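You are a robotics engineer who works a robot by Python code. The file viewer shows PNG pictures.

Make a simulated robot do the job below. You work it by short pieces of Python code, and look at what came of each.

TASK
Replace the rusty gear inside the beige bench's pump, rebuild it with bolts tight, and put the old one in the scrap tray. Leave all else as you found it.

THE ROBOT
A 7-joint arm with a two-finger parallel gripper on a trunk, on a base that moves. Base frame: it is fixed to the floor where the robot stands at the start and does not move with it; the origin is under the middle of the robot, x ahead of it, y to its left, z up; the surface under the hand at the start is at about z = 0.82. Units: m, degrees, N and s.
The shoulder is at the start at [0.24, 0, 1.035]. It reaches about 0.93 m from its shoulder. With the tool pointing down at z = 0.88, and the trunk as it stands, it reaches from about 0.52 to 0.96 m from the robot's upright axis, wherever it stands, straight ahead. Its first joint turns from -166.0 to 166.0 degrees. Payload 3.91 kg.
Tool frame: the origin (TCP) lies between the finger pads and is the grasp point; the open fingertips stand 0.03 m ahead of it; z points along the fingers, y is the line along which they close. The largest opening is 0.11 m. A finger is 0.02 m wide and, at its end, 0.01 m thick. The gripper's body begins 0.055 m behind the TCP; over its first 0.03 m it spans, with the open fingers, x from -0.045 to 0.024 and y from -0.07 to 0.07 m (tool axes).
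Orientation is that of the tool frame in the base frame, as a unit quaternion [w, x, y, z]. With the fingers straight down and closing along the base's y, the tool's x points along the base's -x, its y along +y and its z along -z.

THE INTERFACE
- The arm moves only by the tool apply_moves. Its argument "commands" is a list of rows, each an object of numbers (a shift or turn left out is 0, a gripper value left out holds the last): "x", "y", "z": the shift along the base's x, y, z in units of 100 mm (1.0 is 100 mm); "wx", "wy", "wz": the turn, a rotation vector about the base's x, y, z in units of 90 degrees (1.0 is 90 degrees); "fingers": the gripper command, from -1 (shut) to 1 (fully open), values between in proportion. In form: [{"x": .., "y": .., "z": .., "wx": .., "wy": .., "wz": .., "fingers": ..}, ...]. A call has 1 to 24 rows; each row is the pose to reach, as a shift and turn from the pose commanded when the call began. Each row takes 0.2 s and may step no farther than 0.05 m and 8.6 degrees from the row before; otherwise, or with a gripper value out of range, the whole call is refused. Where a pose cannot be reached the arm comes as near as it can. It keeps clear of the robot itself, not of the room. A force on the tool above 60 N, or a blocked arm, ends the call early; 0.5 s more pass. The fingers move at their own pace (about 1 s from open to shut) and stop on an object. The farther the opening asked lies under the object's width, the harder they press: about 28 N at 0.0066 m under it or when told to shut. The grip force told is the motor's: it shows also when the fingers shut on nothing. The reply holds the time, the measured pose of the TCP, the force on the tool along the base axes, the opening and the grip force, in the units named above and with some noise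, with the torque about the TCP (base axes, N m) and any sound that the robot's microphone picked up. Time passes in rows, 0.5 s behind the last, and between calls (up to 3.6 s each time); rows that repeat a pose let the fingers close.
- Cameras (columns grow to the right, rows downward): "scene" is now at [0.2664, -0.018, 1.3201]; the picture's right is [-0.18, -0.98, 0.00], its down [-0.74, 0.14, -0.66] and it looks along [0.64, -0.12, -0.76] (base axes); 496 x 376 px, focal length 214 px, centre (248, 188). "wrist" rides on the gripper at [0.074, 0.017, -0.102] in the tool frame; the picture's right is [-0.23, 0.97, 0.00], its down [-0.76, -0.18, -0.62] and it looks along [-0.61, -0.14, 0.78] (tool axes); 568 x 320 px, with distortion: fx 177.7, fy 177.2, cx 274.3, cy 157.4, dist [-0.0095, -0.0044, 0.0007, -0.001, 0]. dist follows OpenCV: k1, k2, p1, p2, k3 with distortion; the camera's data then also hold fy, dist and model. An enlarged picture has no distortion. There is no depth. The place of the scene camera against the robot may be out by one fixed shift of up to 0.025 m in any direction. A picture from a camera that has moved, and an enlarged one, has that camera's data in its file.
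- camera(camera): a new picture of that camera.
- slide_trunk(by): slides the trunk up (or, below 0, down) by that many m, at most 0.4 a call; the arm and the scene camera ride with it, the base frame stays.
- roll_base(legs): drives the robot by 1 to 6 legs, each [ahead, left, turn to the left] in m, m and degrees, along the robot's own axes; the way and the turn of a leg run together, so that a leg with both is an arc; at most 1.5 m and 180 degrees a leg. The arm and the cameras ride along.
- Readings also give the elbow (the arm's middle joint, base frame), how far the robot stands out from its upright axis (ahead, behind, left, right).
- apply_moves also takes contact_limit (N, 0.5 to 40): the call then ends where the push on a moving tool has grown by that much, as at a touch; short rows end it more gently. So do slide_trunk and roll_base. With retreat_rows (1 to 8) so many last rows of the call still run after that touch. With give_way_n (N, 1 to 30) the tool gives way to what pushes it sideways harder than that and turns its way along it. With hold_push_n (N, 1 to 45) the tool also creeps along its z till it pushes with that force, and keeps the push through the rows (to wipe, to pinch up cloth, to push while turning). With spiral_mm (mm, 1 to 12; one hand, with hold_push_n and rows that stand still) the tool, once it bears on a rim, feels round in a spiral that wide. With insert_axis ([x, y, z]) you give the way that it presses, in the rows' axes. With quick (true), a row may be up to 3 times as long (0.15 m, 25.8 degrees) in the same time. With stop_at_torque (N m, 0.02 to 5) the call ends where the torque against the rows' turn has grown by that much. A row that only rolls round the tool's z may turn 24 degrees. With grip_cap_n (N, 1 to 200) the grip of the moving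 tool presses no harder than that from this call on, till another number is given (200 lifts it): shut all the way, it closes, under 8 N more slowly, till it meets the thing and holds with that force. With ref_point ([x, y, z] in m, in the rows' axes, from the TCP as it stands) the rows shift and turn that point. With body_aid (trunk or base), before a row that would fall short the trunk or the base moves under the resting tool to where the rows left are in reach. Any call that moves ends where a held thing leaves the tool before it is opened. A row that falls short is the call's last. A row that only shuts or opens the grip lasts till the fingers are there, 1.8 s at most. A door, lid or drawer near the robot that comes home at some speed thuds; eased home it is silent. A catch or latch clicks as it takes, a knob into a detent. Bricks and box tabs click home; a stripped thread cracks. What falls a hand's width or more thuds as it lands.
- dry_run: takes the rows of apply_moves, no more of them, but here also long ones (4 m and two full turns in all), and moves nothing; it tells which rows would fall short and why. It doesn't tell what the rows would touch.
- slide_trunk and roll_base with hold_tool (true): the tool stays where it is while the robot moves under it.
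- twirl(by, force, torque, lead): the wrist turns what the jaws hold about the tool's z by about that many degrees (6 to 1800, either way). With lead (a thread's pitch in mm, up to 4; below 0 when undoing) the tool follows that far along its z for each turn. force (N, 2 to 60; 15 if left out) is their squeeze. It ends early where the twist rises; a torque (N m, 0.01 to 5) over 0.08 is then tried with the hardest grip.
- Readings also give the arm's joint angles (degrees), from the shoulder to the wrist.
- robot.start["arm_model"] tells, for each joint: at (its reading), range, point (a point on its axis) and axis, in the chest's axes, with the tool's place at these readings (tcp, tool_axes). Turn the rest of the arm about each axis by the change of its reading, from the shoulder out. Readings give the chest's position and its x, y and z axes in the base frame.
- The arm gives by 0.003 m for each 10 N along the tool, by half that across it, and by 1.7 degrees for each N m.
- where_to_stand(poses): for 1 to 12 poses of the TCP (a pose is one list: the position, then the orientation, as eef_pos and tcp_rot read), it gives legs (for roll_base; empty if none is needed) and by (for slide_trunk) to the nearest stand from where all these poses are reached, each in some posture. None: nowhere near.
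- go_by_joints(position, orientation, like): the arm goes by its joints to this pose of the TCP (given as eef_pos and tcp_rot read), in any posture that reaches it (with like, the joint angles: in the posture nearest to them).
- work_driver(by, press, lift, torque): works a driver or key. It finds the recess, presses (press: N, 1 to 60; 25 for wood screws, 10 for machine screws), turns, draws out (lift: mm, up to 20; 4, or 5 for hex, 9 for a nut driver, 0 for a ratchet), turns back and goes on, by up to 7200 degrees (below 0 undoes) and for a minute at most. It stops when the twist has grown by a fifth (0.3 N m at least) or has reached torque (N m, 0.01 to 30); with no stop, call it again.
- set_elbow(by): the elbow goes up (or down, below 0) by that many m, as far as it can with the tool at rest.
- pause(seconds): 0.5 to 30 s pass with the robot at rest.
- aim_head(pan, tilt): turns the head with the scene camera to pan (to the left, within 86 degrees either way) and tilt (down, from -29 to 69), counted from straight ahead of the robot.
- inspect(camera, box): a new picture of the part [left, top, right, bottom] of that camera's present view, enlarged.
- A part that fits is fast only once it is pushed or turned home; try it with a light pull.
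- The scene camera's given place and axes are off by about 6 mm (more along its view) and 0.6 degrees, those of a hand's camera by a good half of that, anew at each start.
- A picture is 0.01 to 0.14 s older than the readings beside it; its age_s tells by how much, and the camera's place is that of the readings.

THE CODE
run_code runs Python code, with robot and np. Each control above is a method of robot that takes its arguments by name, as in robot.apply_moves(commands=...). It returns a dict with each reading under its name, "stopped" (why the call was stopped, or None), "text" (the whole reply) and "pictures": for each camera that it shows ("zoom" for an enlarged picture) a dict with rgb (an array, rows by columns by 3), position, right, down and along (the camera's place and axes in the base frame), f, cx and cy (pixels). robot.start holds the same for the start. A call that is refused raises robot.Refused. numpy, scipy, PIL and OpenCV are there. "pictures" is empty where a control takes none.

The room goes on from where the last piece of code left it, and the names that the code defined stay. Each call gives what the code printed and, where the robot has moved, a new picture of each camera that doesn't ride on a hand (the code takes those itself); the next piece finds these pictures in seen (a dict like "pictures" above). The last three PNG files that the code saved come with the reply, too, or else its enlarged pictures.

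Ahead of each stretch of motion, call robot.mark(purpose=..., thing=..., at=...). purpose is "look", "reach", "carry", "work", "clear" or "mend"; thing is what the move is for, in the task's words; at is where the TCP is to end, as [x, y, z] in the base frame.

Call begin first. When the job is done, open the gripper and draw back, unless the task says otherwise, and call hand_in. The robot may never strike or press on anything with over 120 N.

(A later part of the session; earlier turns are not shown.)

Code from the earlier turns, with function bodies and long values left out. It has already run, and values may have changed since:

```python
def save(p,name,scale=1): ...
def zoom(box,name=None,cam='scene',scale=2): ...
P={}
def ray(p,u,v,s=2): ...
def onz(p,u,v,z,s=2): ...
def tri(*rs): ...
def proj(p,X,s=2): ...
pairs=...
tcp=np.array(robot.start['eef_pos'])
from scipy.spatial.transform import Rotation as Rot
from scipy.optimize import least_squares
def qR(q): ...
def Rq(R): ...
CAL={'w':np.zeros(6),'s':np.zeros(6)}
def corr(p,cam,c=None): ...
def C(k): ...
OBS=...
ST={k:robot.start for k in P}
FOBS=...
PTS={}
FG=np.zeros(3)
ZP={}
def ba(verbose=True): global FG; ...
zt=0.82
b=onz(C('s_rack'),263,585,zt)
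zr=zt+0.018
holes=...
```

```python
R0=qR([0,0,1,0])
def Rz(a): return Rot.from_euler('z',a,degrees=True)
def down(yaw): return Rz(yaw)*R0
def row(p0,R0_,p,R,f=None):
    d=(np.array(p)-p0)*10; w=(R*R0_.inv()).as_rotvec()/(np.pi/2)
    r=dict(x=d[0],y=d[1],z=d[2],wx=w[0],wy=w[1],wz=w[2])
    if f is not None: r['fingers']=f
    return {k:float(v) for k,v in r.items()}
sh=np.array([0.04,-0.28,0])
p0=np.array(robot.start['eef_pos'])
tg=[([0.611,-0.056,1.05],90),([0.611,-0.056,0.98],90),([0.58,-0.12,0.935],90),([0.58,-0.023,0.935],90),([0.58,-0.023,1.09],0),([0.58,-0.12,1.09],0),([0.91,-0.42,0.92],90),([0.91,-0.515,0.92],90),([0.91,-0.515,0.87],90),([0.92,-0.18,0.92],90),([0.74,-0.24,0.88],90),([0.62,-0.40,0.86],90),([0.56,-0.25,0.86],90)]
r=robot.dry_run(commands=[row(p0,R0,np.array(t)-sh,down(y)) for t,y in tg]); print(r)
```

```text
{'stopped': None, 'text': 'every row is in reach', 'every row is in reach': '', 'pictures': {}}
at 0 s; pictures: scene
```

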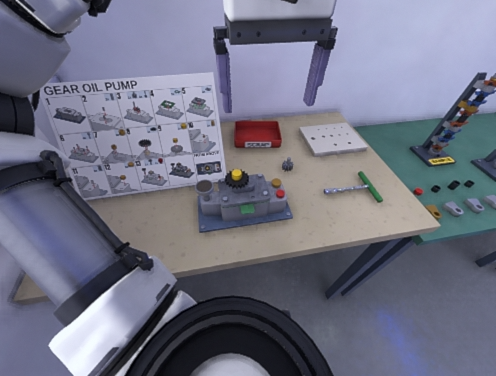

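```python
robot.mark(purpose='reach',thing='pump (stand from which pump, wrench, rack and scrap tray are in reach)',at=[0.586,-0.379,1.183])
S=robot.roll_base(legs=[[0.04,-0.28,0]]); print(S['text'])
r=robot.camera(camera='wrist'); save(r['pictures']['wrist'],'a.png',2); print(r.keys())
```

```text
clock: 2.9
eef_pos: [0.5855, -0.3722, 1.1831]
tcp_rot: [0.0, -0.001, 1.0, 0.001]
force: [-0.2, 0.8, 0.2]
ft_torque: [-0.01, -0.03, 0.04]
finger_gap: 0.1097
finger_force: 0.1
joint angles: [-46.7, 115.9, 48.4, 108.7, 48.0, 115.2, 98.2]
elbow: [0.5136, -0.0611, 1.2139]
trunk travel left (down, up): [-0.55, 0.132]
robot x, y, heading: [0.0397, -0.2727, 0.0]
stands out: [0.59, 0.34, 0.34, 0.34]
chest position: [0.18, -0.2726, 1.036]
chest axes: [[1.0, 0.0014, 0.0001], [-0.0014, 1.0, -0.0004], [-0.0001, 0.0004, 1.0]]
head pan, tilt: [-10.6, 49.0]
dict_keys(['stopped', 'text', 'taken', 'pictures'])
at 3 s; pictures: scene, a.png
```

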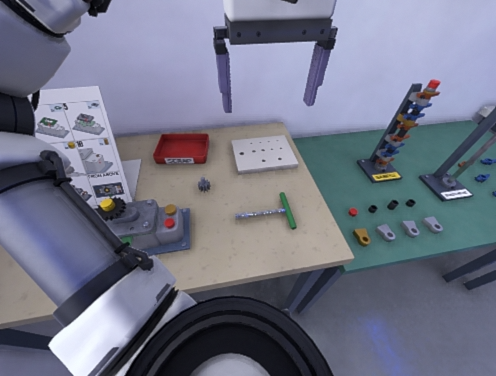

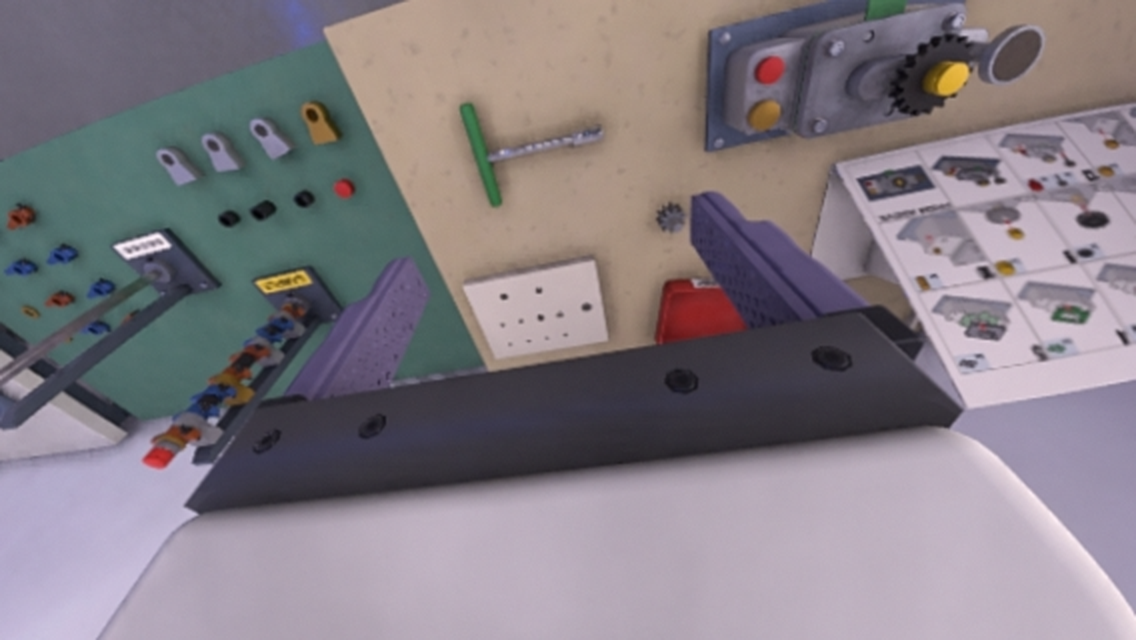

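```python
print(r['text'], r['taken'])
def Z(key,box,name=None):
    P[key]=zoom(box,name,'wrist' if key[0]=='w' else 'scene'); ST[key]=S; return P[key]
Z('w2_pump',[345,0,500,87],'a.png'); Z('w2_wr',[220,46,315,106],'b.png'); Z('w2_rack',[222,124,317,184],'c.png')
```

```text
taken
at 3 s; pictures: a.png, b.png, c.png
```

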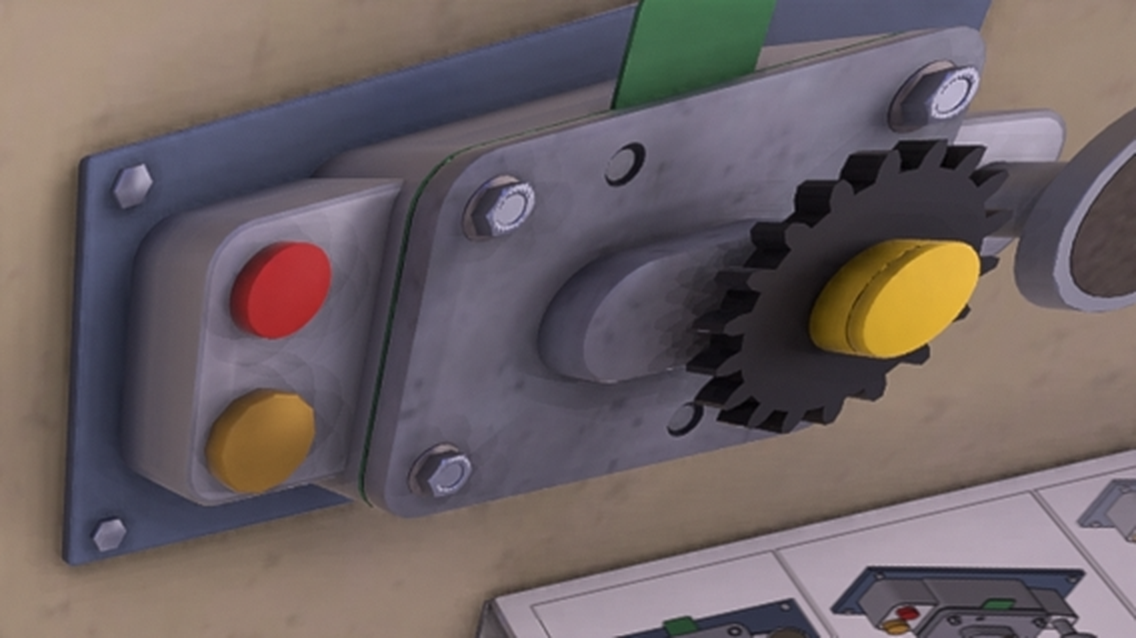

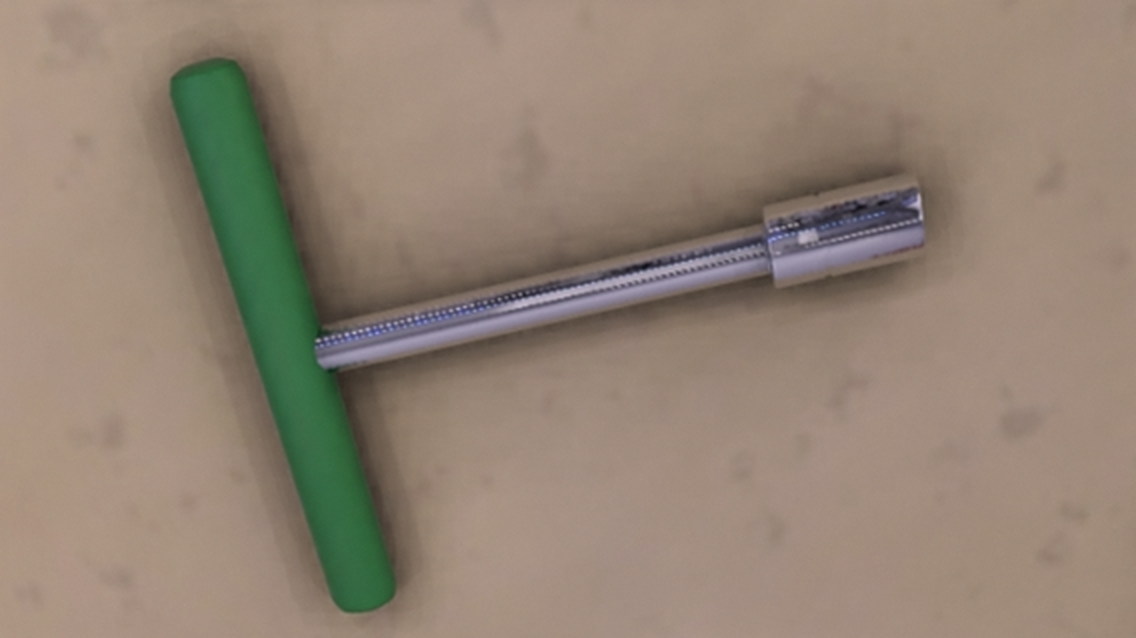

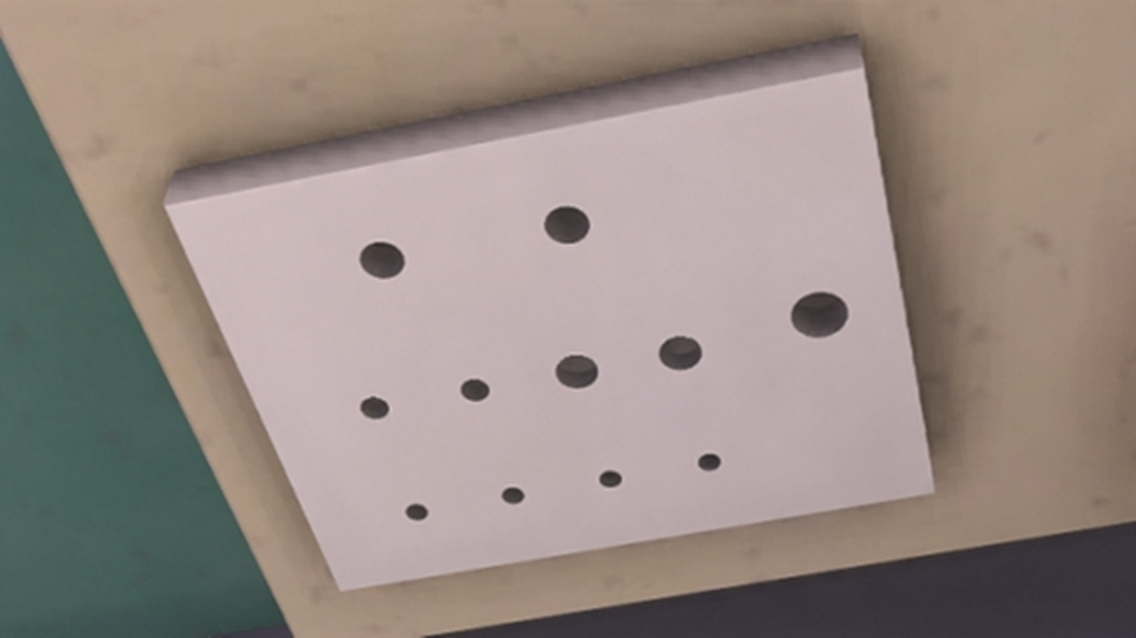

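```python
Z('s2_pump',[95,185,185,253],'a.png'); Z('s2_wr',[225,180,308,243],'b.png'); Z('s2_rack',[222,122,305,185],'c.png')
```

```text
at 3 s; pictures: a.png, b.png, c.png
```

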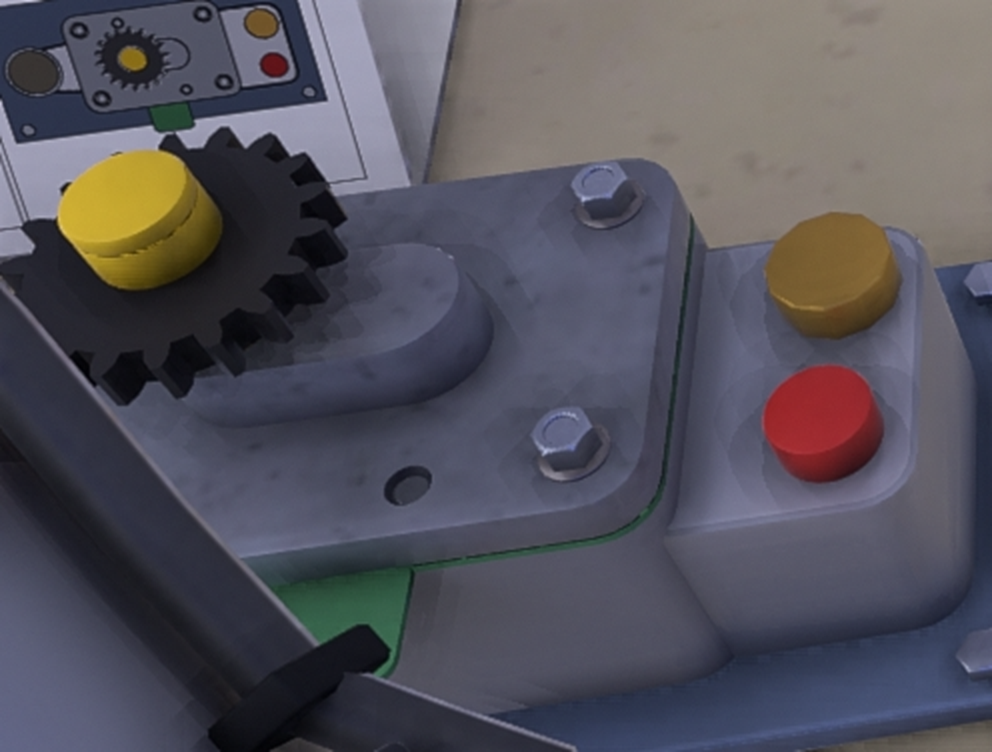

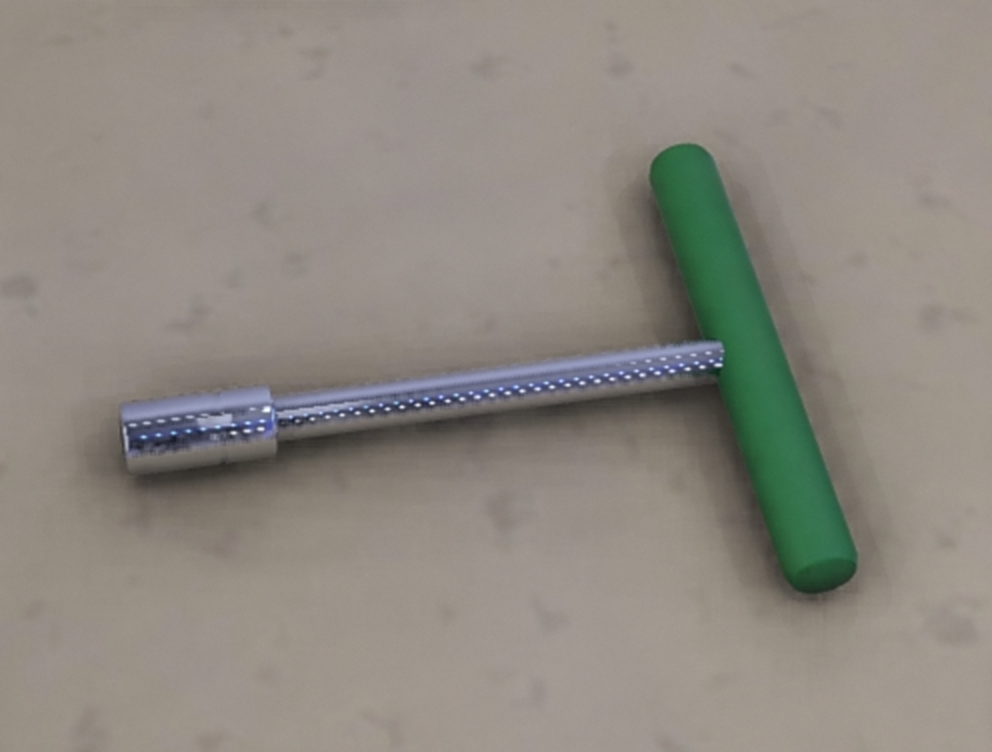

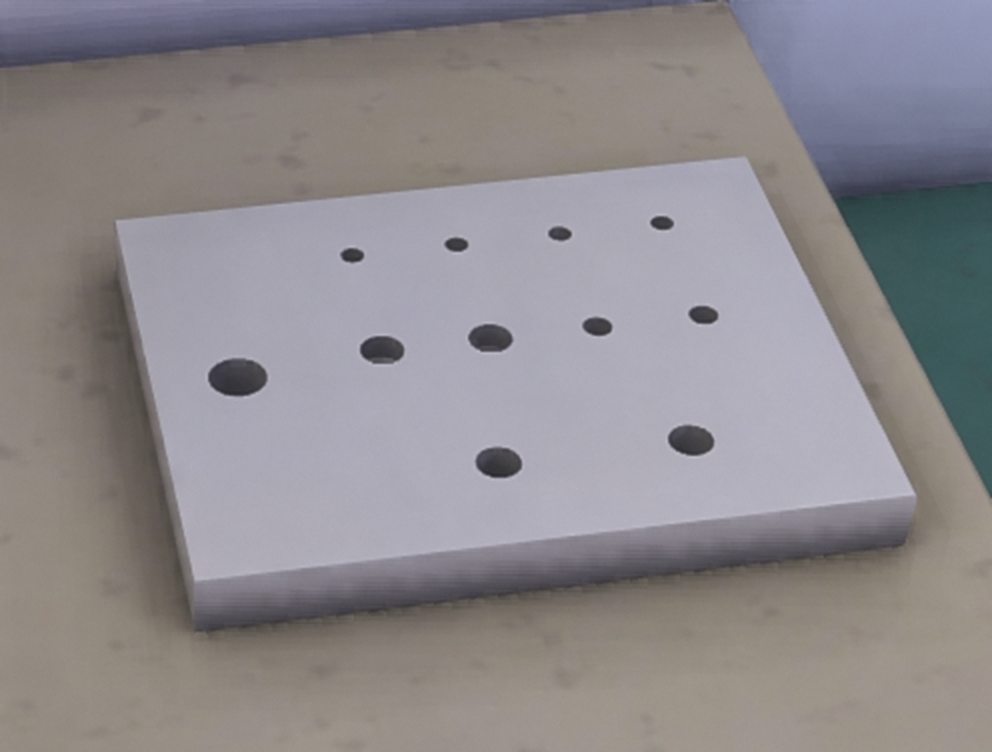

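```python
def add(k,**pts):
    for n,(u,v) in pts.items(): OBS.append((k,n,u,v))
add('w2_pump',bNR=(511,207),bNL=(954,93),bFR=(449,472),cap=(915,298),dowelhole=(625,163),red=(288,291),brass=(267,443))
add('s2_pump',bNR=(561,429),bFR=(599,181),cap=(129,202),dowelhole=(408,485),red=(819,410),brass=(828,260))
add('w2_wr',junction=(316,349)); add('s2_wr',junction=(724,352),hN=(822,573))
add('w2_rack',big=(819,314),m1=(680,353),m2=(577,371),d1=(475,390),d2=(374,407),n1=(567,225),n2=(382,260),h1=(709,462),h2=(610,479),h3=(513,495),h4=(417,512),c1=(934,492),c2=(340,590),c3=(165,206),c4=(864,68),cb=(858,34))
add('s2_rack',big=(237,377),m1=(382,349),m2=(490,338),d1=(597,326),d2=(703,315),n1=(499,462),n2=(691,440),h1=(352,255),h2=(456,244),h3=(560,233),h4=(662,223),c1=(117,221),c2=(746,157),c3=(915,495),c4=(194,582),cb=(196,630))
add('s_rack',**{n:v[:2] for n,v in holes.items()},c1=(90,230),c2=(652,175),c3=(907,464),c4=(276,537),cb=(263,585))
add('w_gear',big=(252,515),m1=(154,542),h1=(205,618),h2=(132,630))
ba()
w=C('w2_wr'); zz=PTS['junction'][2]-0.003
a,b=onz(w,770,206,zz),onz(w,780,288,zz); print('socket',a,b,np.linalg.norm(a-b))
a,b=onz(w,914,174,zz),onz(w,925,256,zz); print('socket',a,b,np.linalg.norm(a-b))
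a,b=onz(C('w2_rack'),791,316,PTS['big'][2]),onz(C('w2_rack'),848,312,PTS['big'][2]); print('big',np.linalg.norm(a-b))
```

```text
res s_wr hN [-1.8 -0.4]
cost 16.14708390453551 w [-1.0729  3.9715  5.3279] [-0.0104  0.1426  0.149 ] s [ -5.755    6.2313 -10.9902] [ 0.3194  0.5897 -0.3479] fg [-0.5507  1.3799  0.0901]
bFL [ 0.6434 -0.0218  0.9103] [1.9 0.7 2.7]
bFR [ 0.6416 -0.1201  0.9126] [1.5 0.6 2.1]
bNL [ 0.58   -0.0217  0.9124] [1.5 0.6 2.1]
bNR [ 0.5798 -0.1198  0.9126] [1.5 0.6 2. ]
big [ 0.8592 -0.374   0.8421] [2.2 0.9 2.9]
brass [ 0.6267 -0.163   0.8945] [1.6 0.6 2.1]
c1 [ 0.9389 -0.3502  0.8409] [2.6 1.  3.4]
c2 [ 0.9364 -0.5478  0.8424] [3.  1.3 3.5]
c3 [ 0.7793 -0.5476  0.8417] [2.3 1.1 2.8]
c4 [ 0.7804 -0.3492  0.841 ] [2.1 0.8 2.7]
cap [ 0.611  -0.0558  0.9607] [1.3 0.6 2.1]
cb [ 0.7794 -0.3491  0.8241] [2.2 0.8 2.7]
d1 [ 0.8634 -0.4804  0.8427] [2.5 1.  3.1]
d2 [ 0.8629 -0.5122  0.8427] [2.6 1.1 3.2]
dowelhole [ 0.578  -0.0887  0.9041] [1.5 0.6 2.1]
h1 [ 0.9089 -0.4171  0.8422] [2.4 1.  3.1]
h2 [ 0.9082 -0.4488  0.8427] [2.4 1.  3.2]
h3 [ 0.908  -0.4806  0.8427] [2.7 1.1 3.3]
h4 [ 0.9079 -0.5125  0.8427] [2.8 1.1 3.4]
hN [ 0.5573 -0.4584  0.8315] [2.  0.9 2.4]
junction [ 0.6146 -0.4535  0.8349] [2.  0.7 2.3]
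m1 [ 0.8637 -0.4169  0.8426] [2.3 0.9 3. ]
m2 [ 0.8635 -0.4485  0.8425] [2.5 1.  3.1]
n1 [ 0.8113 -0.4387  0.842 ] [2.3 0.9 2.9]
n2 [ 0.8105 -0.4933  0.8426] [2.3 1.  2.9]
red [ 0.5888 -0.1629  0.8939] [1.6 0.6 2.1]
sock [ 0.6204 -0.3173  0.8271] [2.2 1.4 3. ]
socket [ 0.6103 -0.3473  0.8319] [ 0.6271 -0.3482  0.8319] 0.01684600445119419
socket [ 0.6112 -0.3158  0.8319] [ 0.628  -0.3157  0.8319] 0.016735279224356314
big 0.016740285869941227
at 3 s; pictures: none, as the robot has not moved
```

```python
from scipy.spatial.transform import Slerp
def pos(): return np.array(S['eef_pos'])
def rot(): return qR(S['tcp_rot'])
def yaw_of(R=None):
    R=rot() if R is None else R
    x=R.apply([-1,0,0]); return np.degrees(np.arctan2(x[1],x[0]))
def fv(g): return float(np.clip(g/0.055-1,-1,1))
def brief(r):
    print('t',r['clock'],'p',r['eef_pos'],'yaw %.1f'%yaw_of(qR(r['tcp_rot'])),'tilt',np.degrees(qR(r['tcp_rot']).apply([0,0,1])[:2]).round(1),'F',r['force'],'T',r['ft_torque'],'gap',r['finger_gap'],r['finger_force'],'J',r['joint angles'],'stop:',r['stopped'])
    known=('clock','eef_pos','tcp_rot','force:','ft_torque','finger_','joint angles','elbow','trunk travel','robot x','stands out','chest','head pan')
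    for l in r['text'].split('\n'):
        if not l.startswith(known): print('   >',l)
def moves(rows,**kw):
    global S
    S=robot.apply_moves(commands=rows,**kw); brief(S); return S
def plan(wps,v=0.04,w=8.0,blend=0.02,ease=True,p0=None,Ra=None):
    # wps: (pos,rot or None,gap or None); returns list of (pos,rot,fingers) on a rounded, eased path
    p0=pos() if p0 is None else p0; Ra=rot() if Ra is None else Ra
    ps=[p0];Rs=[Ra];gs=[None]
    for wp in wps:
        wp=list(wp)+[None]*(3-len(wp)); ps.append(np.array(wp[0],float));Rs.append(Rs[-1] if wp[1] is None else wp[1]);gs.append(wp[2])
    L=[max(np.linalg.norm(ps[i+1]-ps[i])/v,np.degrees((Rs[i+1]*Rs[i].inv()).magnitude())/w,1e-3) for i in range(len(ps)-1)]
    T=np.r_[0,np.cumsum(L)]; sl=Slerp(T,Rot.concatenate(Rs)); ps=np.array(ps)
    def at(t):
        p=np.array([np.interp(t,T,ps[:,k]) for k in range(3)])
        for i in range(1,len(ps)-1):
            l0=np.linalg.norm(ps[i]-ps[i-1]);l1=np.linalg.norm(ps[i+1]-ps[i])
            if min(l0,l1)<1e-4: continue
            b=min(blend,l0*.45,l1*.45); ta=T[i]-b/l0*L[i-1]; tb=T[i]+b/l1*L[i]
            if ta<t<tb:
                u=.5*(t-ta)/(T[i]-ta) if t<T[i] else .5+.5*(t-T[i])/(tb-T[i])
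                A=ps[i]+(ps[i-1]-ps[i])*b/l0;B=ps[i]+(ps[i+1]-ps[i])*b/l1
                p=(1-u)**2*A+2*u*(1-u)*ps[i]+u*u*B
        return p
    n=max(1,int(np.ceil(T[-1]+(1.3 if ease else 0)))); sp=np.ones(n)
    if ease and n>2: sp[0]=.55; sp[-1]=.35; sp[-2]=.8
    ts=np.cumsum(sp)/sp.sum()*T[-1]; out=[]
    for t in ts:
        t=min(t,T[-1]); i=min(np.searchsorted(T,t-1e-9),len(T)-1); g=[x for x in gs[:i+1] if x is not None]
        out.append((at(t),sl(t),fv(g[-1]) if g else None))
    return out
def run(pl,hold=0,**kw):
    p0,Ra=pos(),rot(); pl=list(pl)+[pl[-1]]*hold
    while pl:
        ch,pl=pl[:24],pl[24:]
        r=moves([row(p0,Ra,p,R,f) for p,R,f in ch],**kw)
        if r['stopped']: break
        p0,Ra=ch[-1][0],ch[-1][1]
    return r
def go(*wps,v=0.04,w=8.0,blend=0.02,hold=0,ease=True,**kw): return run(plan(wps,v,w,blend,ease),hold,**kw)
def ZA(key,X,half,name=None):
    # enlarged picture around the base-frame point X; half = half width in source pixels
    cam='wrist' if key[0]=='w' else 'scene'
    p=robot.camera(camera=cam)['pictures'][cam]; H,W=p['rgb'].shape[:2]
    u,v=proj(corr(p,key[0]),X,1); hh=half*H/W
    u=np.clip(u,half,W-half); v=np.clip(v,hh,H-hh)
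    return Z(key,[int(round(a)) for a in(u-half,v-hh,u+half,v+hh)],name)
cap=PTS['cap']
robot.mark(purpose='reach',thing='yellow cap on the pump shaft',at=[cap[0],cap[1],0.98])
go(([cap[0],cap[1]-0.02,1.07],down(85),0.045),([cap[0],cap[1],1.015],down(90)))
Z('w3_all',[0,0,568,320],'a.png'); ZA('w3_pump',[0.611,-0.08,0.92],110,'b.png'); ZA('s3_pump',[0.611,-0.06,0.95],50,'c.png')
```

```text
t 6.0 p [0.6102, -0.0558, 1.0129] yaw 89.9 tilt [-0.1  0.2] F [0.9, 0.7, 0.9] T [-0.01, -0.02, 0.0] gap 0.0453 0.0 J [-95.8, 106.8, 70.6, 117.1, 66.1, 98.8, 64.2] stop: None
   > joints allow a turn about the tool's z of: [110.0, -30.0]
at 6 s; pictures: scene, a.png, b.png, c.png
```

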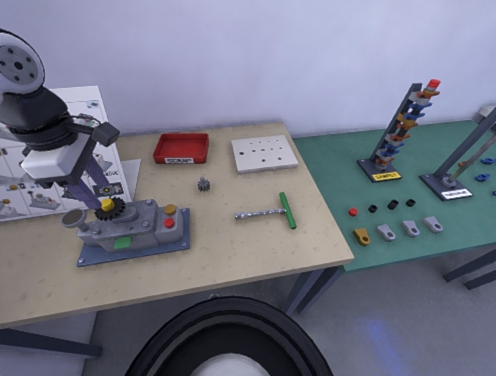

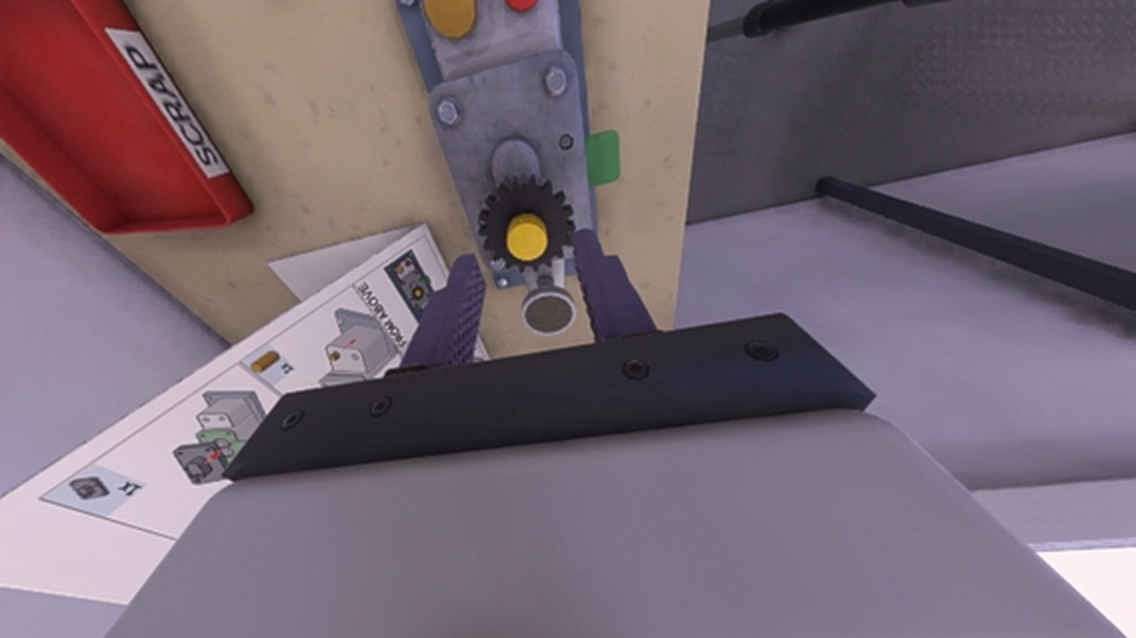

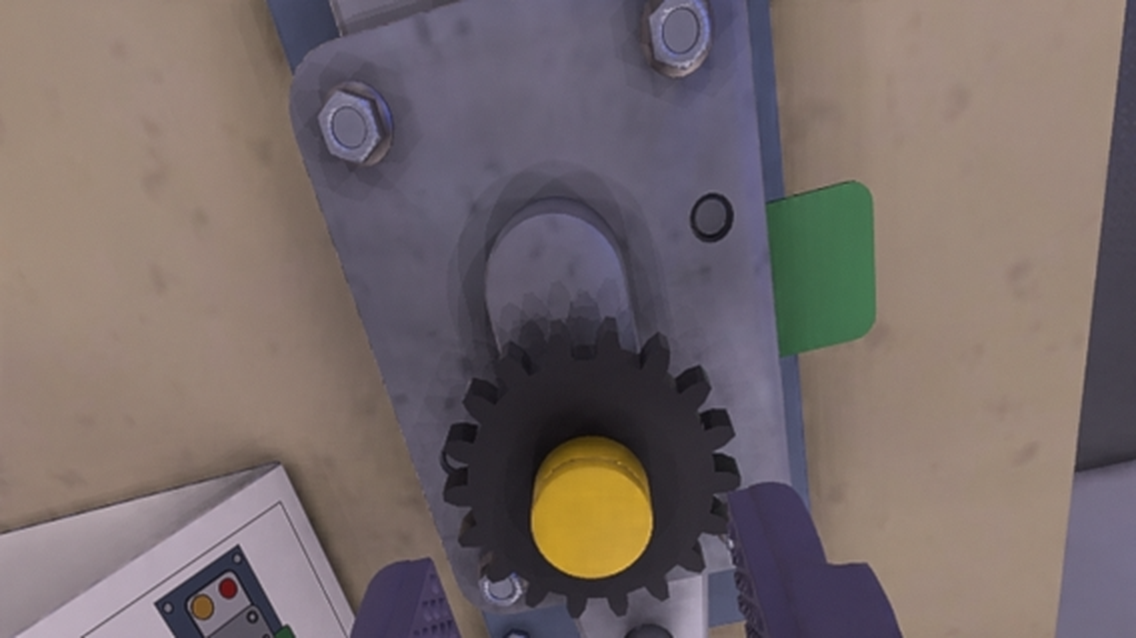

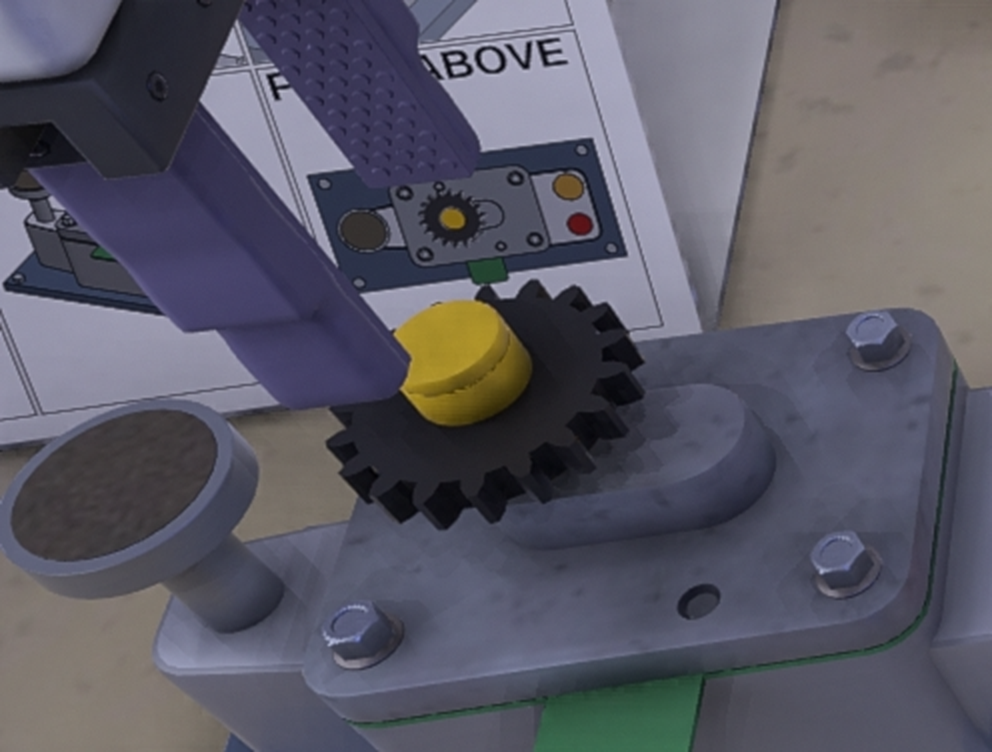

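```python
add('w3_pump',bFR=(349,127),bNR=(680,31),bFL=(499,587),dowelhole=(711,217),cap=(592,519))
add('s3_pump',bFR=(871,327),bNR=(837,552),bNL=(348,625),dowelhole=(698,601))
FOBS+=[('w3_pump',1,-1,431,559),('w3_pump',1,1,726,493),('s3_pump',-1,-1,369,188),('s3_pump',1,-1,453,178)]
ba()
w=C('w3_pump'); z=PTS['cap'][2]
print('cap dia',np.linalg.norm(onz(w,532,519,z)-onz(w,652,519,z)))
s=C('s3_pump')
for h in (0.012,0.014,0.016): print(h,proj(s,PTS['cap']+[-0.0085,0.007,-h]))
```

```text
res s_wr hN [-1.6 -0.3]
 res w2_wr junction [-1.5 -1. ]
 fres s_fL 1 1 [ 0.1 -1.6]
 fres w_f 1 -1 [-1.6  0.6]
 fres w_f -1 -1 [-1.5 -0.5]
 fres w3_pump 1 -1 [2.8 0. ]
 fres w3_pump 1 1 [4.6 0.1]
 fres s3_pump -1 -1 [-0.5  1.8]
 fres s3_pump 1 -1 [5.4 1.2]
cost 43.106699577778684 w [0.2673 4.026  5.9758] [ 0.1004 -0.0607  0.0824] s [ -4.9024   6.616  -10.8606] [ 0.1832  0.6953 -0.4063] fg [-0.7396  1.3466  0.176 ]
bFL [ 0.6429 -0.022   0.9101] [0.7 0.5 2.2]
bFR [ 0.6418 -0.1204  0.9114] [0.4 0.4 2. ]
bNL [ 0.58   -0.0219  0.911 ] [0.4 0.4 2. ]
bNR [ 0.5799 -0.12    0.9116] [0.4 0.3 2. ]
big [ 0.8583 -0.3745  0.8413] [1.4 0.7 2.5]
brass [ 0.6264 -0.1634  0.8936] [0.6 0.4 2.1]
c1 [ 0.9381 -0.3508  0.8398] [1.9 0.7 2.8]
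c2 [ 0.9355 -0.5483  0.8417] [2.3 1.2 3.1]
c3 [ 0.7783 -0.5479  0.8414] [1.5 1.  2.7]
c4 [ 0.7796 -0.3497  0.8403] [1.2 0.6 2.5]
cap [ 0.6111 -0.0559  0.9595] [0.4 0.4 2. ]
cb [ 0.7786 -0.3496  0.8234] [1.2 0.6 2.5]
d1 [ 0.8625 -0.4809  0.8421] [1.8 0.9 2.8]
d2 [ 0.862  -0.5127  0.8422] [1.8 1.  2.9]
dowelhole [ 0.578  -0.089   0.9031] [0.4 0.3 2. ]
h1 [ 0.9079 -0.4176  0.8414] [1.6 0.8 2.7]
h2 [ 0.9072 -0.4493  0.8421] [1.7 0.8 2.7]
h3 [ 0.9071 -0.4811  0.8419] [2.  0.9 2.9]
h4 [ 0.907  -0.5129  0.842 ] [2.1 1.  3. ]
hN [ 0.5564 -0.4586  0.832 ] [0.9 0.8 2.4]
junction [ 0.6137 -0.4537  0.8352] [0.8 0.6 2.3]
m1 [ 0.8627 -0.4174  0.8419] [1.4 0.7 2.6]
m2 [ 0.8626 -0.449   0.8419] [1.7 0.8 2.8]
n1 [ 0.8104 -0.4392  0.8415] [1.4 0.7 2.6]
n2 [ 0.8096 -0.4937  0.8422] [1.5 0.9 2.7]
red [ 0.5886 -0.1633  0.8931] [0.5 0.4 2. ]
sock [ 0.6195 -0.3176  0.827 ] [1.3 1.3 2.9]
cap dia 0.021895625746636685
0.012 [427.9321 417.2117]
0.014 [432.7135 422.8339]
0.016 [437.462  428.4174]
at 6 s; pictures: none, as the robot has not moved
```

```python
FOBS=FOBS[:7]; ba(False); cap=PTS['cap']; print(cap,CAL)
go(([cap[0],cap[1],0.984],down(90),0.036),v=0.02)
p=pos(); 
moves([row(p,rot(),[cap[0],cap[1],z],down(90)) for z in np.arange(0.982,0.9705,-0.001)],contact_limit=3)
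```

```text
[ 0.6117 -0.056   0.9607] {'w': array([-0.0011,  0.0037,  0.0055, -0.0024,  0.0025,  0.003 ]), 's': array([-0.0058,  0.0063, -0.0117,  0.0076,  0.0103, -0.0057])}
t 7.0 p [0.613, -0.057, 0.9865] yaw 89.8 tilt [ 0.2 -0.4] F [0.1, -0.9, -0.8] T [0.01, 0.03, 0.02] gap 0.0361 0.1 J [-95.9, 104.6, 73.4, 118.9, 68.9, 96.5, 63.7] stop: None
   > joints allow a turn about the tool's z of: [110.0, -50.0]
t 9.2 p [0.6107, -0.0565, 0.9757] yaw 90.3 tilt [-0.   0.2] F [-0.5, 1.3, 0.8] T [-0.01, 0.0, 0.03] gap 0.0361 0.0 J [-96.0, 104.3, 74.6, 119.7, 70.0, 96.0, 63.0] stop: stopped in row 9: the force on the tool changed by as much as was asked; the commanded pose now lies on the row's line, as far along as the tool got
   > joints allow a turn about the tool's z of: [110.0, -60.0]
   > stopped in row 9: the force on the tool changed by as much as was asked; the commanded pose now lies on the row's line, as far along as the tool got
at 9 s; pictures: scene
```

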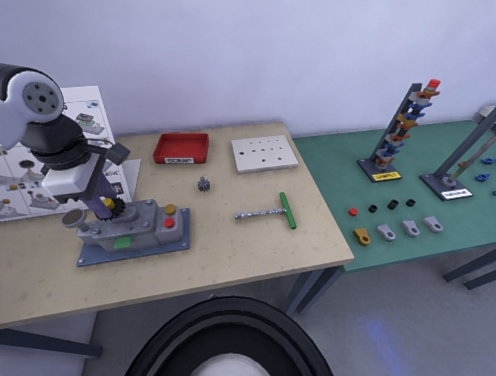

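```python
pw=robot.start['pictures']['wrist']
Rt0=qR(robot.start['tcp_rot'])
def camM(p):
    M=np.array([p['right'],p['down'],p['along']],float).T; return Rot.from_matrix(M)
R_tc=Rt0.inv()*camM(pw); t_tc=Rt0.inv().apply(np.array(pw['position'])-robot.start['eef_pos']); print(t_tc,R_tc.as_matrix())
def now():
    p=robot.camera(camera='wrist')['pictures']['wrist']; R=camM(p)*R_tc.inv(); return np.array(p['position'])-R.apply(t_tc),R
for i in range(4):
    p,R=now(); print(p,yaw_of(R),np.degrees(R.apply([0,0,1])[:2]))
ZA('w4_cap',cap,50,'a.png'); print(proj(C('w4_cap'),cap))
```

```text
[ 0.0736  0.0184 -0.1011] [[-0.2294 -0.7602 -0.6078]
 [ 0.9733 -0.1768 -0.1462]
 [ 0.0036 -0.6251  0.7805]]
[ 0.6125 -0.0556  0.9765] 90.51764708696692 [-0.2611  0.0218]
[ 0.6125 -0.0556  0.9765] 90.51764708696692 [-0.2611  0.0218]
[ 0.6125 -0.0556  0.9765] 90.51764708696692 [-0.2611  0.0218]
[ 0.6125 -0.0556  0.9765] 90.51764708696692 [-0.2611  0.0218]
[569.7487 319.7828]
at 9 s; pictures: a.png
```

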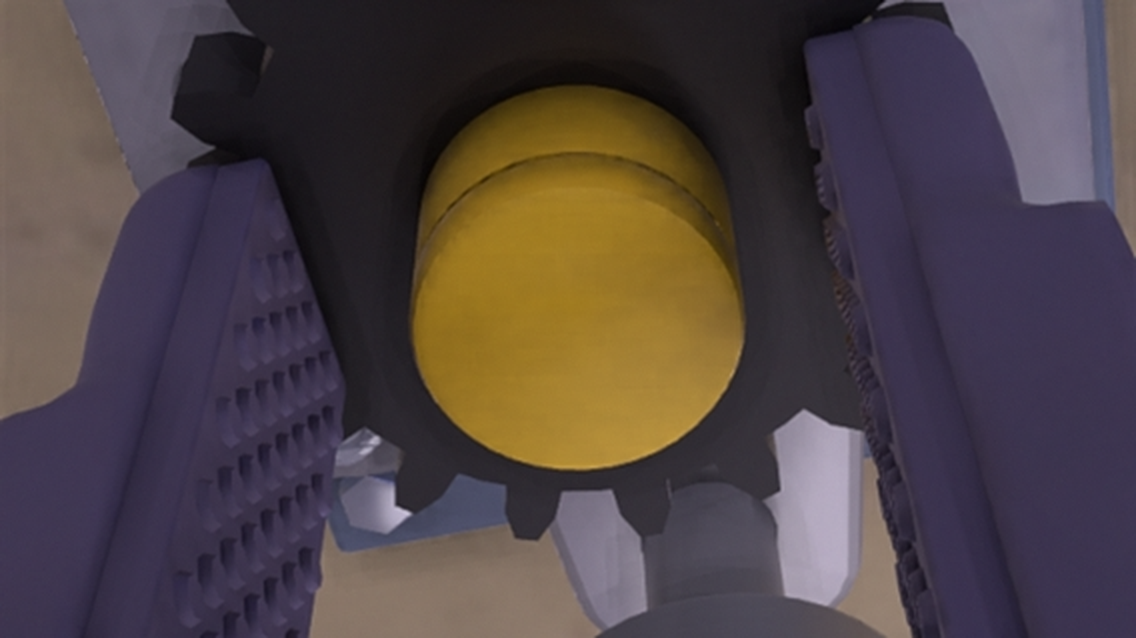

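```python
tn=np.array([0.074,0.017,-0.102])
for k in ['w_pump','w2_pump','w3_pump','w4_cap']:
    s=ST[k]; R=qR(s['tcp_rot'])
    print(k,'t',R.inv().apply(P[k]['position']-np.array(s['eef_pos'])),'dR',np.degrees((R.inv()*camM(P[k])*R_tc.inv()).as_rotvec()), P[k]['position'])
for k in ['s_pump','s2_pump','s3_pump']: print(k,P[k]['position'],P[k]['right'],P[k]['along'],ST[k]['chest position'],ST[k]['robot x, y, heading'])
print(seen['scene']['position'],seen['scene']['right'],seen['scene']['along'])
print(list(S['pictures']))
for k,v in S['pictures'].items(): print(k,v['position'],v['right'],v['age_s'])
print(P['w4_cap']['position'],P['w4_cap']['right'],P['w4_cap']['age_s'])
AM=robot.start['arm_model']
def fk(s):
    p=np.array(AM['tcp']); R=Rot.from_matrix(np.array(AM['tool_axes']).T)
    for i in range(6,-1,-1):
        Q=Rot.from_rotvec(np.array(AM['axis'][i])*np.radians(s['joint angles'][i]-AM['at'][i])); p=Q.apply(p-AM['point'][i])+AM['point'][i]; R=Q*R
    Ch=Rot.from_matrix(np.array(s['chest axes']).T)
    return Ch.apply(p)+s['chest position'],Ch*R
for k in ['w_pump','w2_pump','w3_pump','w4_cap']:
    p,R=fk(ST[k]); print(k,p,ST[k]['eef_pos'],yaw_of(R),np.degrees(R.apply([0,0,1])[:2]),R.inv().apply(P[k]['position']-p))
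```

```text
w_pump t [ 0.0736  0.0184 -0.1011] dR [0. 0. 0.] [ 0.4724 -0.0807  1.2845]
w2_pump t [ 0.0729  0.0186 -0.1008] dR [-0.0367  0.1111 -0.0592] [ 0.5126 -0.3539  1.2839]
w3_pump t [ 0.0737  0.0157 -0.1021] dR [-0.1271  0.236  -0.1203] [ 0.5945 -0.1299  1.1147]
w4_cap t [ 0.0725  0.0159 -0.1021] dR [-0.2617  0.1384 -0.1932] [ 0.5952 -0.1294  1.0776]
s_pump [ 0.2664 -0.018   1.3201] [-0.1833 -0.9831  0.    ] [ 0.6446 -0.1202 -0.7551] [0.1405, 0.0, 1.035] [0.0022, 0.0, 0.1]
s2_pump [ 0.3065 -0.2911  1.3202] [-0.1819 -0.9833  0.0003] [ 0.6448 -0.1195 -0.7549] [0.18, -0.2726, 1.036] [0.0397, -0.2727, 0.0]
s3_pump [ 0.3067 -0.2918  1.3193] [-0.182  -0.9833  0.    ] [ 0.6447 -0.1194 -0.7551] [0.1803, -0.2732, 1.0352] [0.0397, -0.2731, 0.0]
[ 0.3067 -0.2918  1.3192] [-0.182  -0.9833  0.    ] [ 0.6447 -0.1193 -0.755 ]
[]
[ 0.5952 -0.1294  1.0776] [-0.9753  0.2206  0.0009] 0.023
w_pump [ 0.5454 -0.0986  1.1826] [0.546, -0.0989, 1.1834] -0.06217149687762038 [0.0013 0.0815] [ 0.073   0.018  -0.1019]
w2_pump [ 0.5854 -0.3706  1.184 ] [0.5855, -0.3722, 1.1831] 0.08528462128176885 [-0.0148 -0.0121] [ 0.0728  0.0168 -0.0999]
w3_pump [ 0.6104 -0.0556  1.0142] [0.6102, -0.0558, 1.0129] 89.84342372235348 [-0.0408  0.1392] [ 0.0741  0.0158 -0.1007]
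w4_cap [ 0.611  -0.0544  0.9767] [0.6107, -0.0565, 0.9757] 90.41170118824488 [-0.1305  0.1886] [ 0.0745  0.0166 -0.1011]
at 9 s; pictures: none, as the robot has not moved
```

```python
PAIRS=[(np.array(ST[k]['eef_pos']),qR(ST[k]['tcp_rot']),np.array(P[k]['position']),camM(P[k])) for k in ['w_pump','w2_pump','w3_pump','w4_cap']]
def upd_tc():
    global t_tc,R_tc
    R_tc=Rot.concatenate([R.inv()*M for p,R,c,M in PAIRS]).mean()
    t_tc=np.mean([(M*R_tc.inv()).inv().apply(c-p) for p,R,c,M in PAIRS]+[tn]*4,axis=0)
upd_tc()
CMD=list(now())
def pos(): return np.array(CMD[0])
def rot(): return CMD[1]
def after(r,sync=False):
    global S
    S=r; pc=robot.camera(camera='wrist')['pictures']['wrist']
    PAIRS.append((np.array(r['eef_pos']),qR(r['tcp_rot']),np.array(pc['position']),camM(pc))); upd_tc()
    p,R=now()
    if sync: CMD[:]=[p,R]
    print('t',r['clock'],'p',p,'err',((p-CMD[0])*1e3).round(1),'yaw %.1f'%yaw_of(R),'tilt',np.degrees(R.apply([0,0,1])[:2]).round(1),'F',r['force'],'T',r['ft_torque'],'gap',r['finger_gap'],r['finger_force'],'J',r['joint angles'])
    known=('clock','eef_pos','tcp_rot','force:','ft_torque','finger_','joint angles','elbow','trunk travel','robot x','stands out','chest','head pan')
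    for l in r['text'].split('\n'):
        if not l.startswith(known): print('   >',l)
    return r
def run(pl,hold=0,**kw):
    pl=list(pl)+[pl[-1]]*hold
    while pl:
        ch,pl=pl[:24],pl[24:]; p0,Ra=pos(),rot()
        r=robot.apply_moves(commands=[row(p0,Ra,p,R,f) for p,R,f in ch],**kw)
        CMD[:]=[np.array(ch[-1][0]),ch[-1][1]]
        after(r,sync=bool(r['stopped']) or any(k in kw for k in('hold_push_n','give_way_n')))
        if r['stopped']: break
    return r
def line(p1,step,R=None,g=None):
    p0=pos(); p1=np.array(p1,float); n=max(1,int(np.ceil(np.linalg.norm(p1-p0)/step-1e-6)))
    sl=Slerp([0,1],Rot.concatenate([rot(),rot() if R is None else R]))
    return [(p0+(p1-p0)*(i+1)/n,sl((i+1)/n),None if g is None else fv(g)) for i in range(n)]
def grip(g,hold=0,**kw): return run([(pos(),rot(),fv(g))],hold,**kw)
print(pos())
robot.mark(purpose='work',thing='yellow cap: pull off the shaft',at=[0.6113,-0.056,1.0])
g=np.array([0.6113,-0.056,0.9778])
run([(g,down(90),fv(0.03)),(g,down(90),-1)],hold=1)
run(line(g+[0,0,0.02],0.002),contact_limit=14)
ZA('w5',cap,60,'a.png'); ZA('s5',cap,42,'b.png');
```

```text
[ 0.6115 -0.0554  0.976 ]
t 10.0 p [ 0.6124 -0.056   0.9791] err [ 1.1 -0.   1.3] yaw 89.8 tilt [-0.1  0.2] F [0.3, 0.3, -0.6] T [-0.02, 0.04, -0.01] gap 0.0212 28.1 J [-96.0, 104.4, 74.3, 119.6, 69.8, 96.2, 63.5]
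   > mean force: [-0.7, 0.05, 0.15]
   > joints allow a turn about the tool's z of: [110.0, -60.0]
t 12.4 p [ 0.6124 -0.0559  0.9982] err [1.1 0.1 0.4] yaw 89.9 tilt [-0.2  0.1] F [0.3, -0.5, 0.5] T [0.02, -0.01, 0.01] gap 0.0212 27.8 J [-95.7, 105.7, 72.2, 118.1, 67.8, 97.8, 63.9]
   > joints allow a turn about the tool's z of: [110.0, -40.0]
   > heard: pop
at 12 s; pictures: scene, a.png, b.png
```

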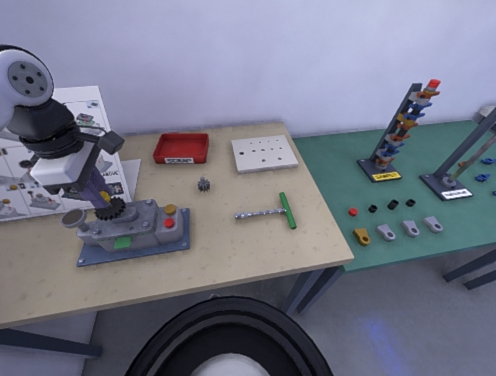

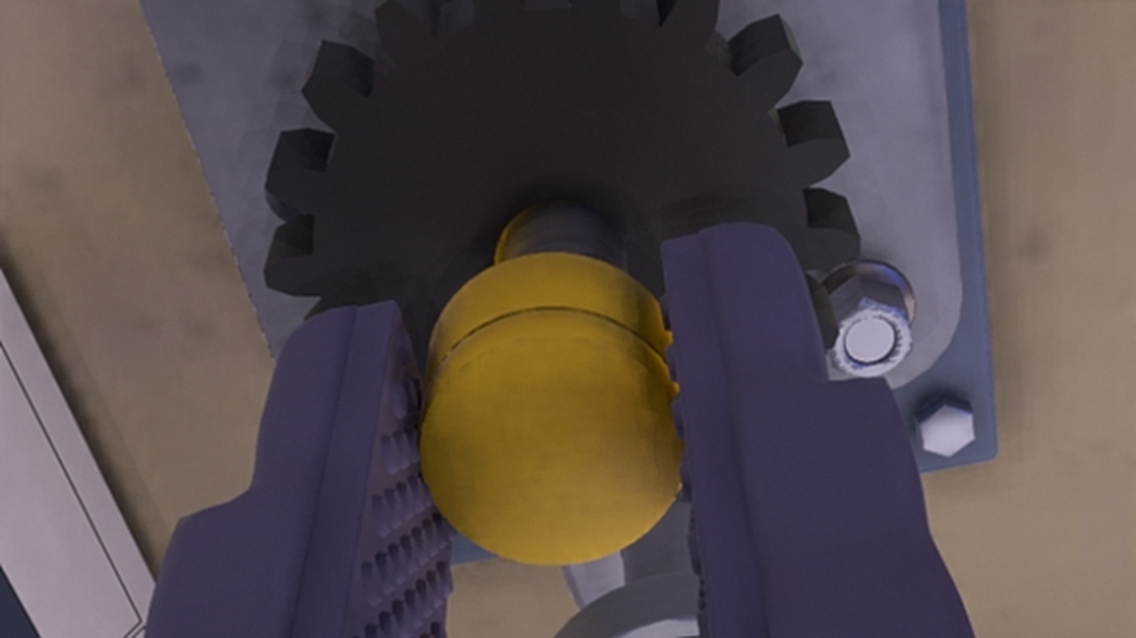

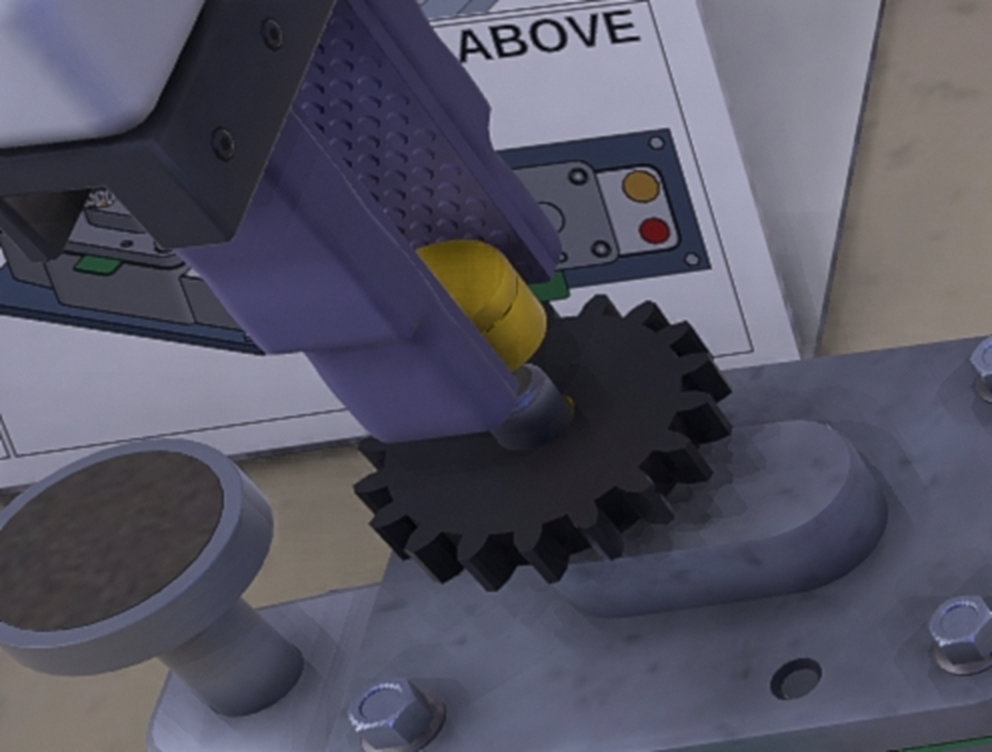

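```python
REC={}
REC['cap_from']=np.array([0.6124,-0.056,0.9785])
def setdown(xy,zlo,limit=3,R=None):
    return run(line([xy[0],xy[1],zlo],0.0015,R),contact_limit=limit)
robot.mark(purpose='carry',thing='yellow cap: set aside on the bench',at=[0.67,-0.255,0.855])
go(([0.6113,-0.056,1.015],),([0.665,-0.24,0.975],),([0.67,-0.255,0.863],),blend=0.04)
setdown([0.67,-0.255],0.848)
```

```text
t 14.9 p [ 0.6699 -0.2539  0.8639] err [-0.1  1.1  0.9] yaw 89.9 tilt [-0.2  0.1] F [0.1, -0.5, 0.4] T [-0.01, 0.02, -0.03] gap 0.0212 28.2 J [-65.9, 102.0, 90.6, 125.4, 80.5, 82.8, 31.4]
   > joints allow a turn about the tool's z of: [140.0, -210.0]
t 17.4 p [ 0.6695 -0.2536  0.8506] err [0. 0. 0.] yaw 89.9 tilt [-0.1  0.2] F [-0.2, 0.3, 0.3] T [0.05, 0.02, 0.0] gap 0.0212 28.2 J [-65.7, 101.3, 92.3, 125.8, 82.2, 81.9, 30.9]
   > joints allow a turn about the tool's z of: [140.0, -210.0]
   > stopped in row 10: the force on the tool changed by as much as was asked; the commanded pose now lies on the row's line, as far along as the tool got
at 17 s; pictures: scene
```

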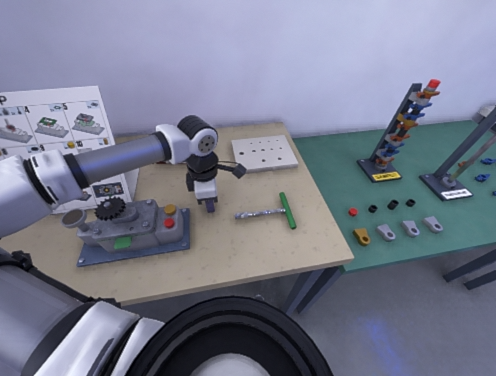

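```python
REC['cap_at']=pos()
ZA('s6',[0.611,-0.056,0.945],30,'a.png'); Z('w6_all',[0,0,568,320],'b.png'); ZA('w6_pump',[0.611,-0.1,0.92],60,'c.png');
```

```text
at 17 s; pictures: a.png, b.png, c.png
```

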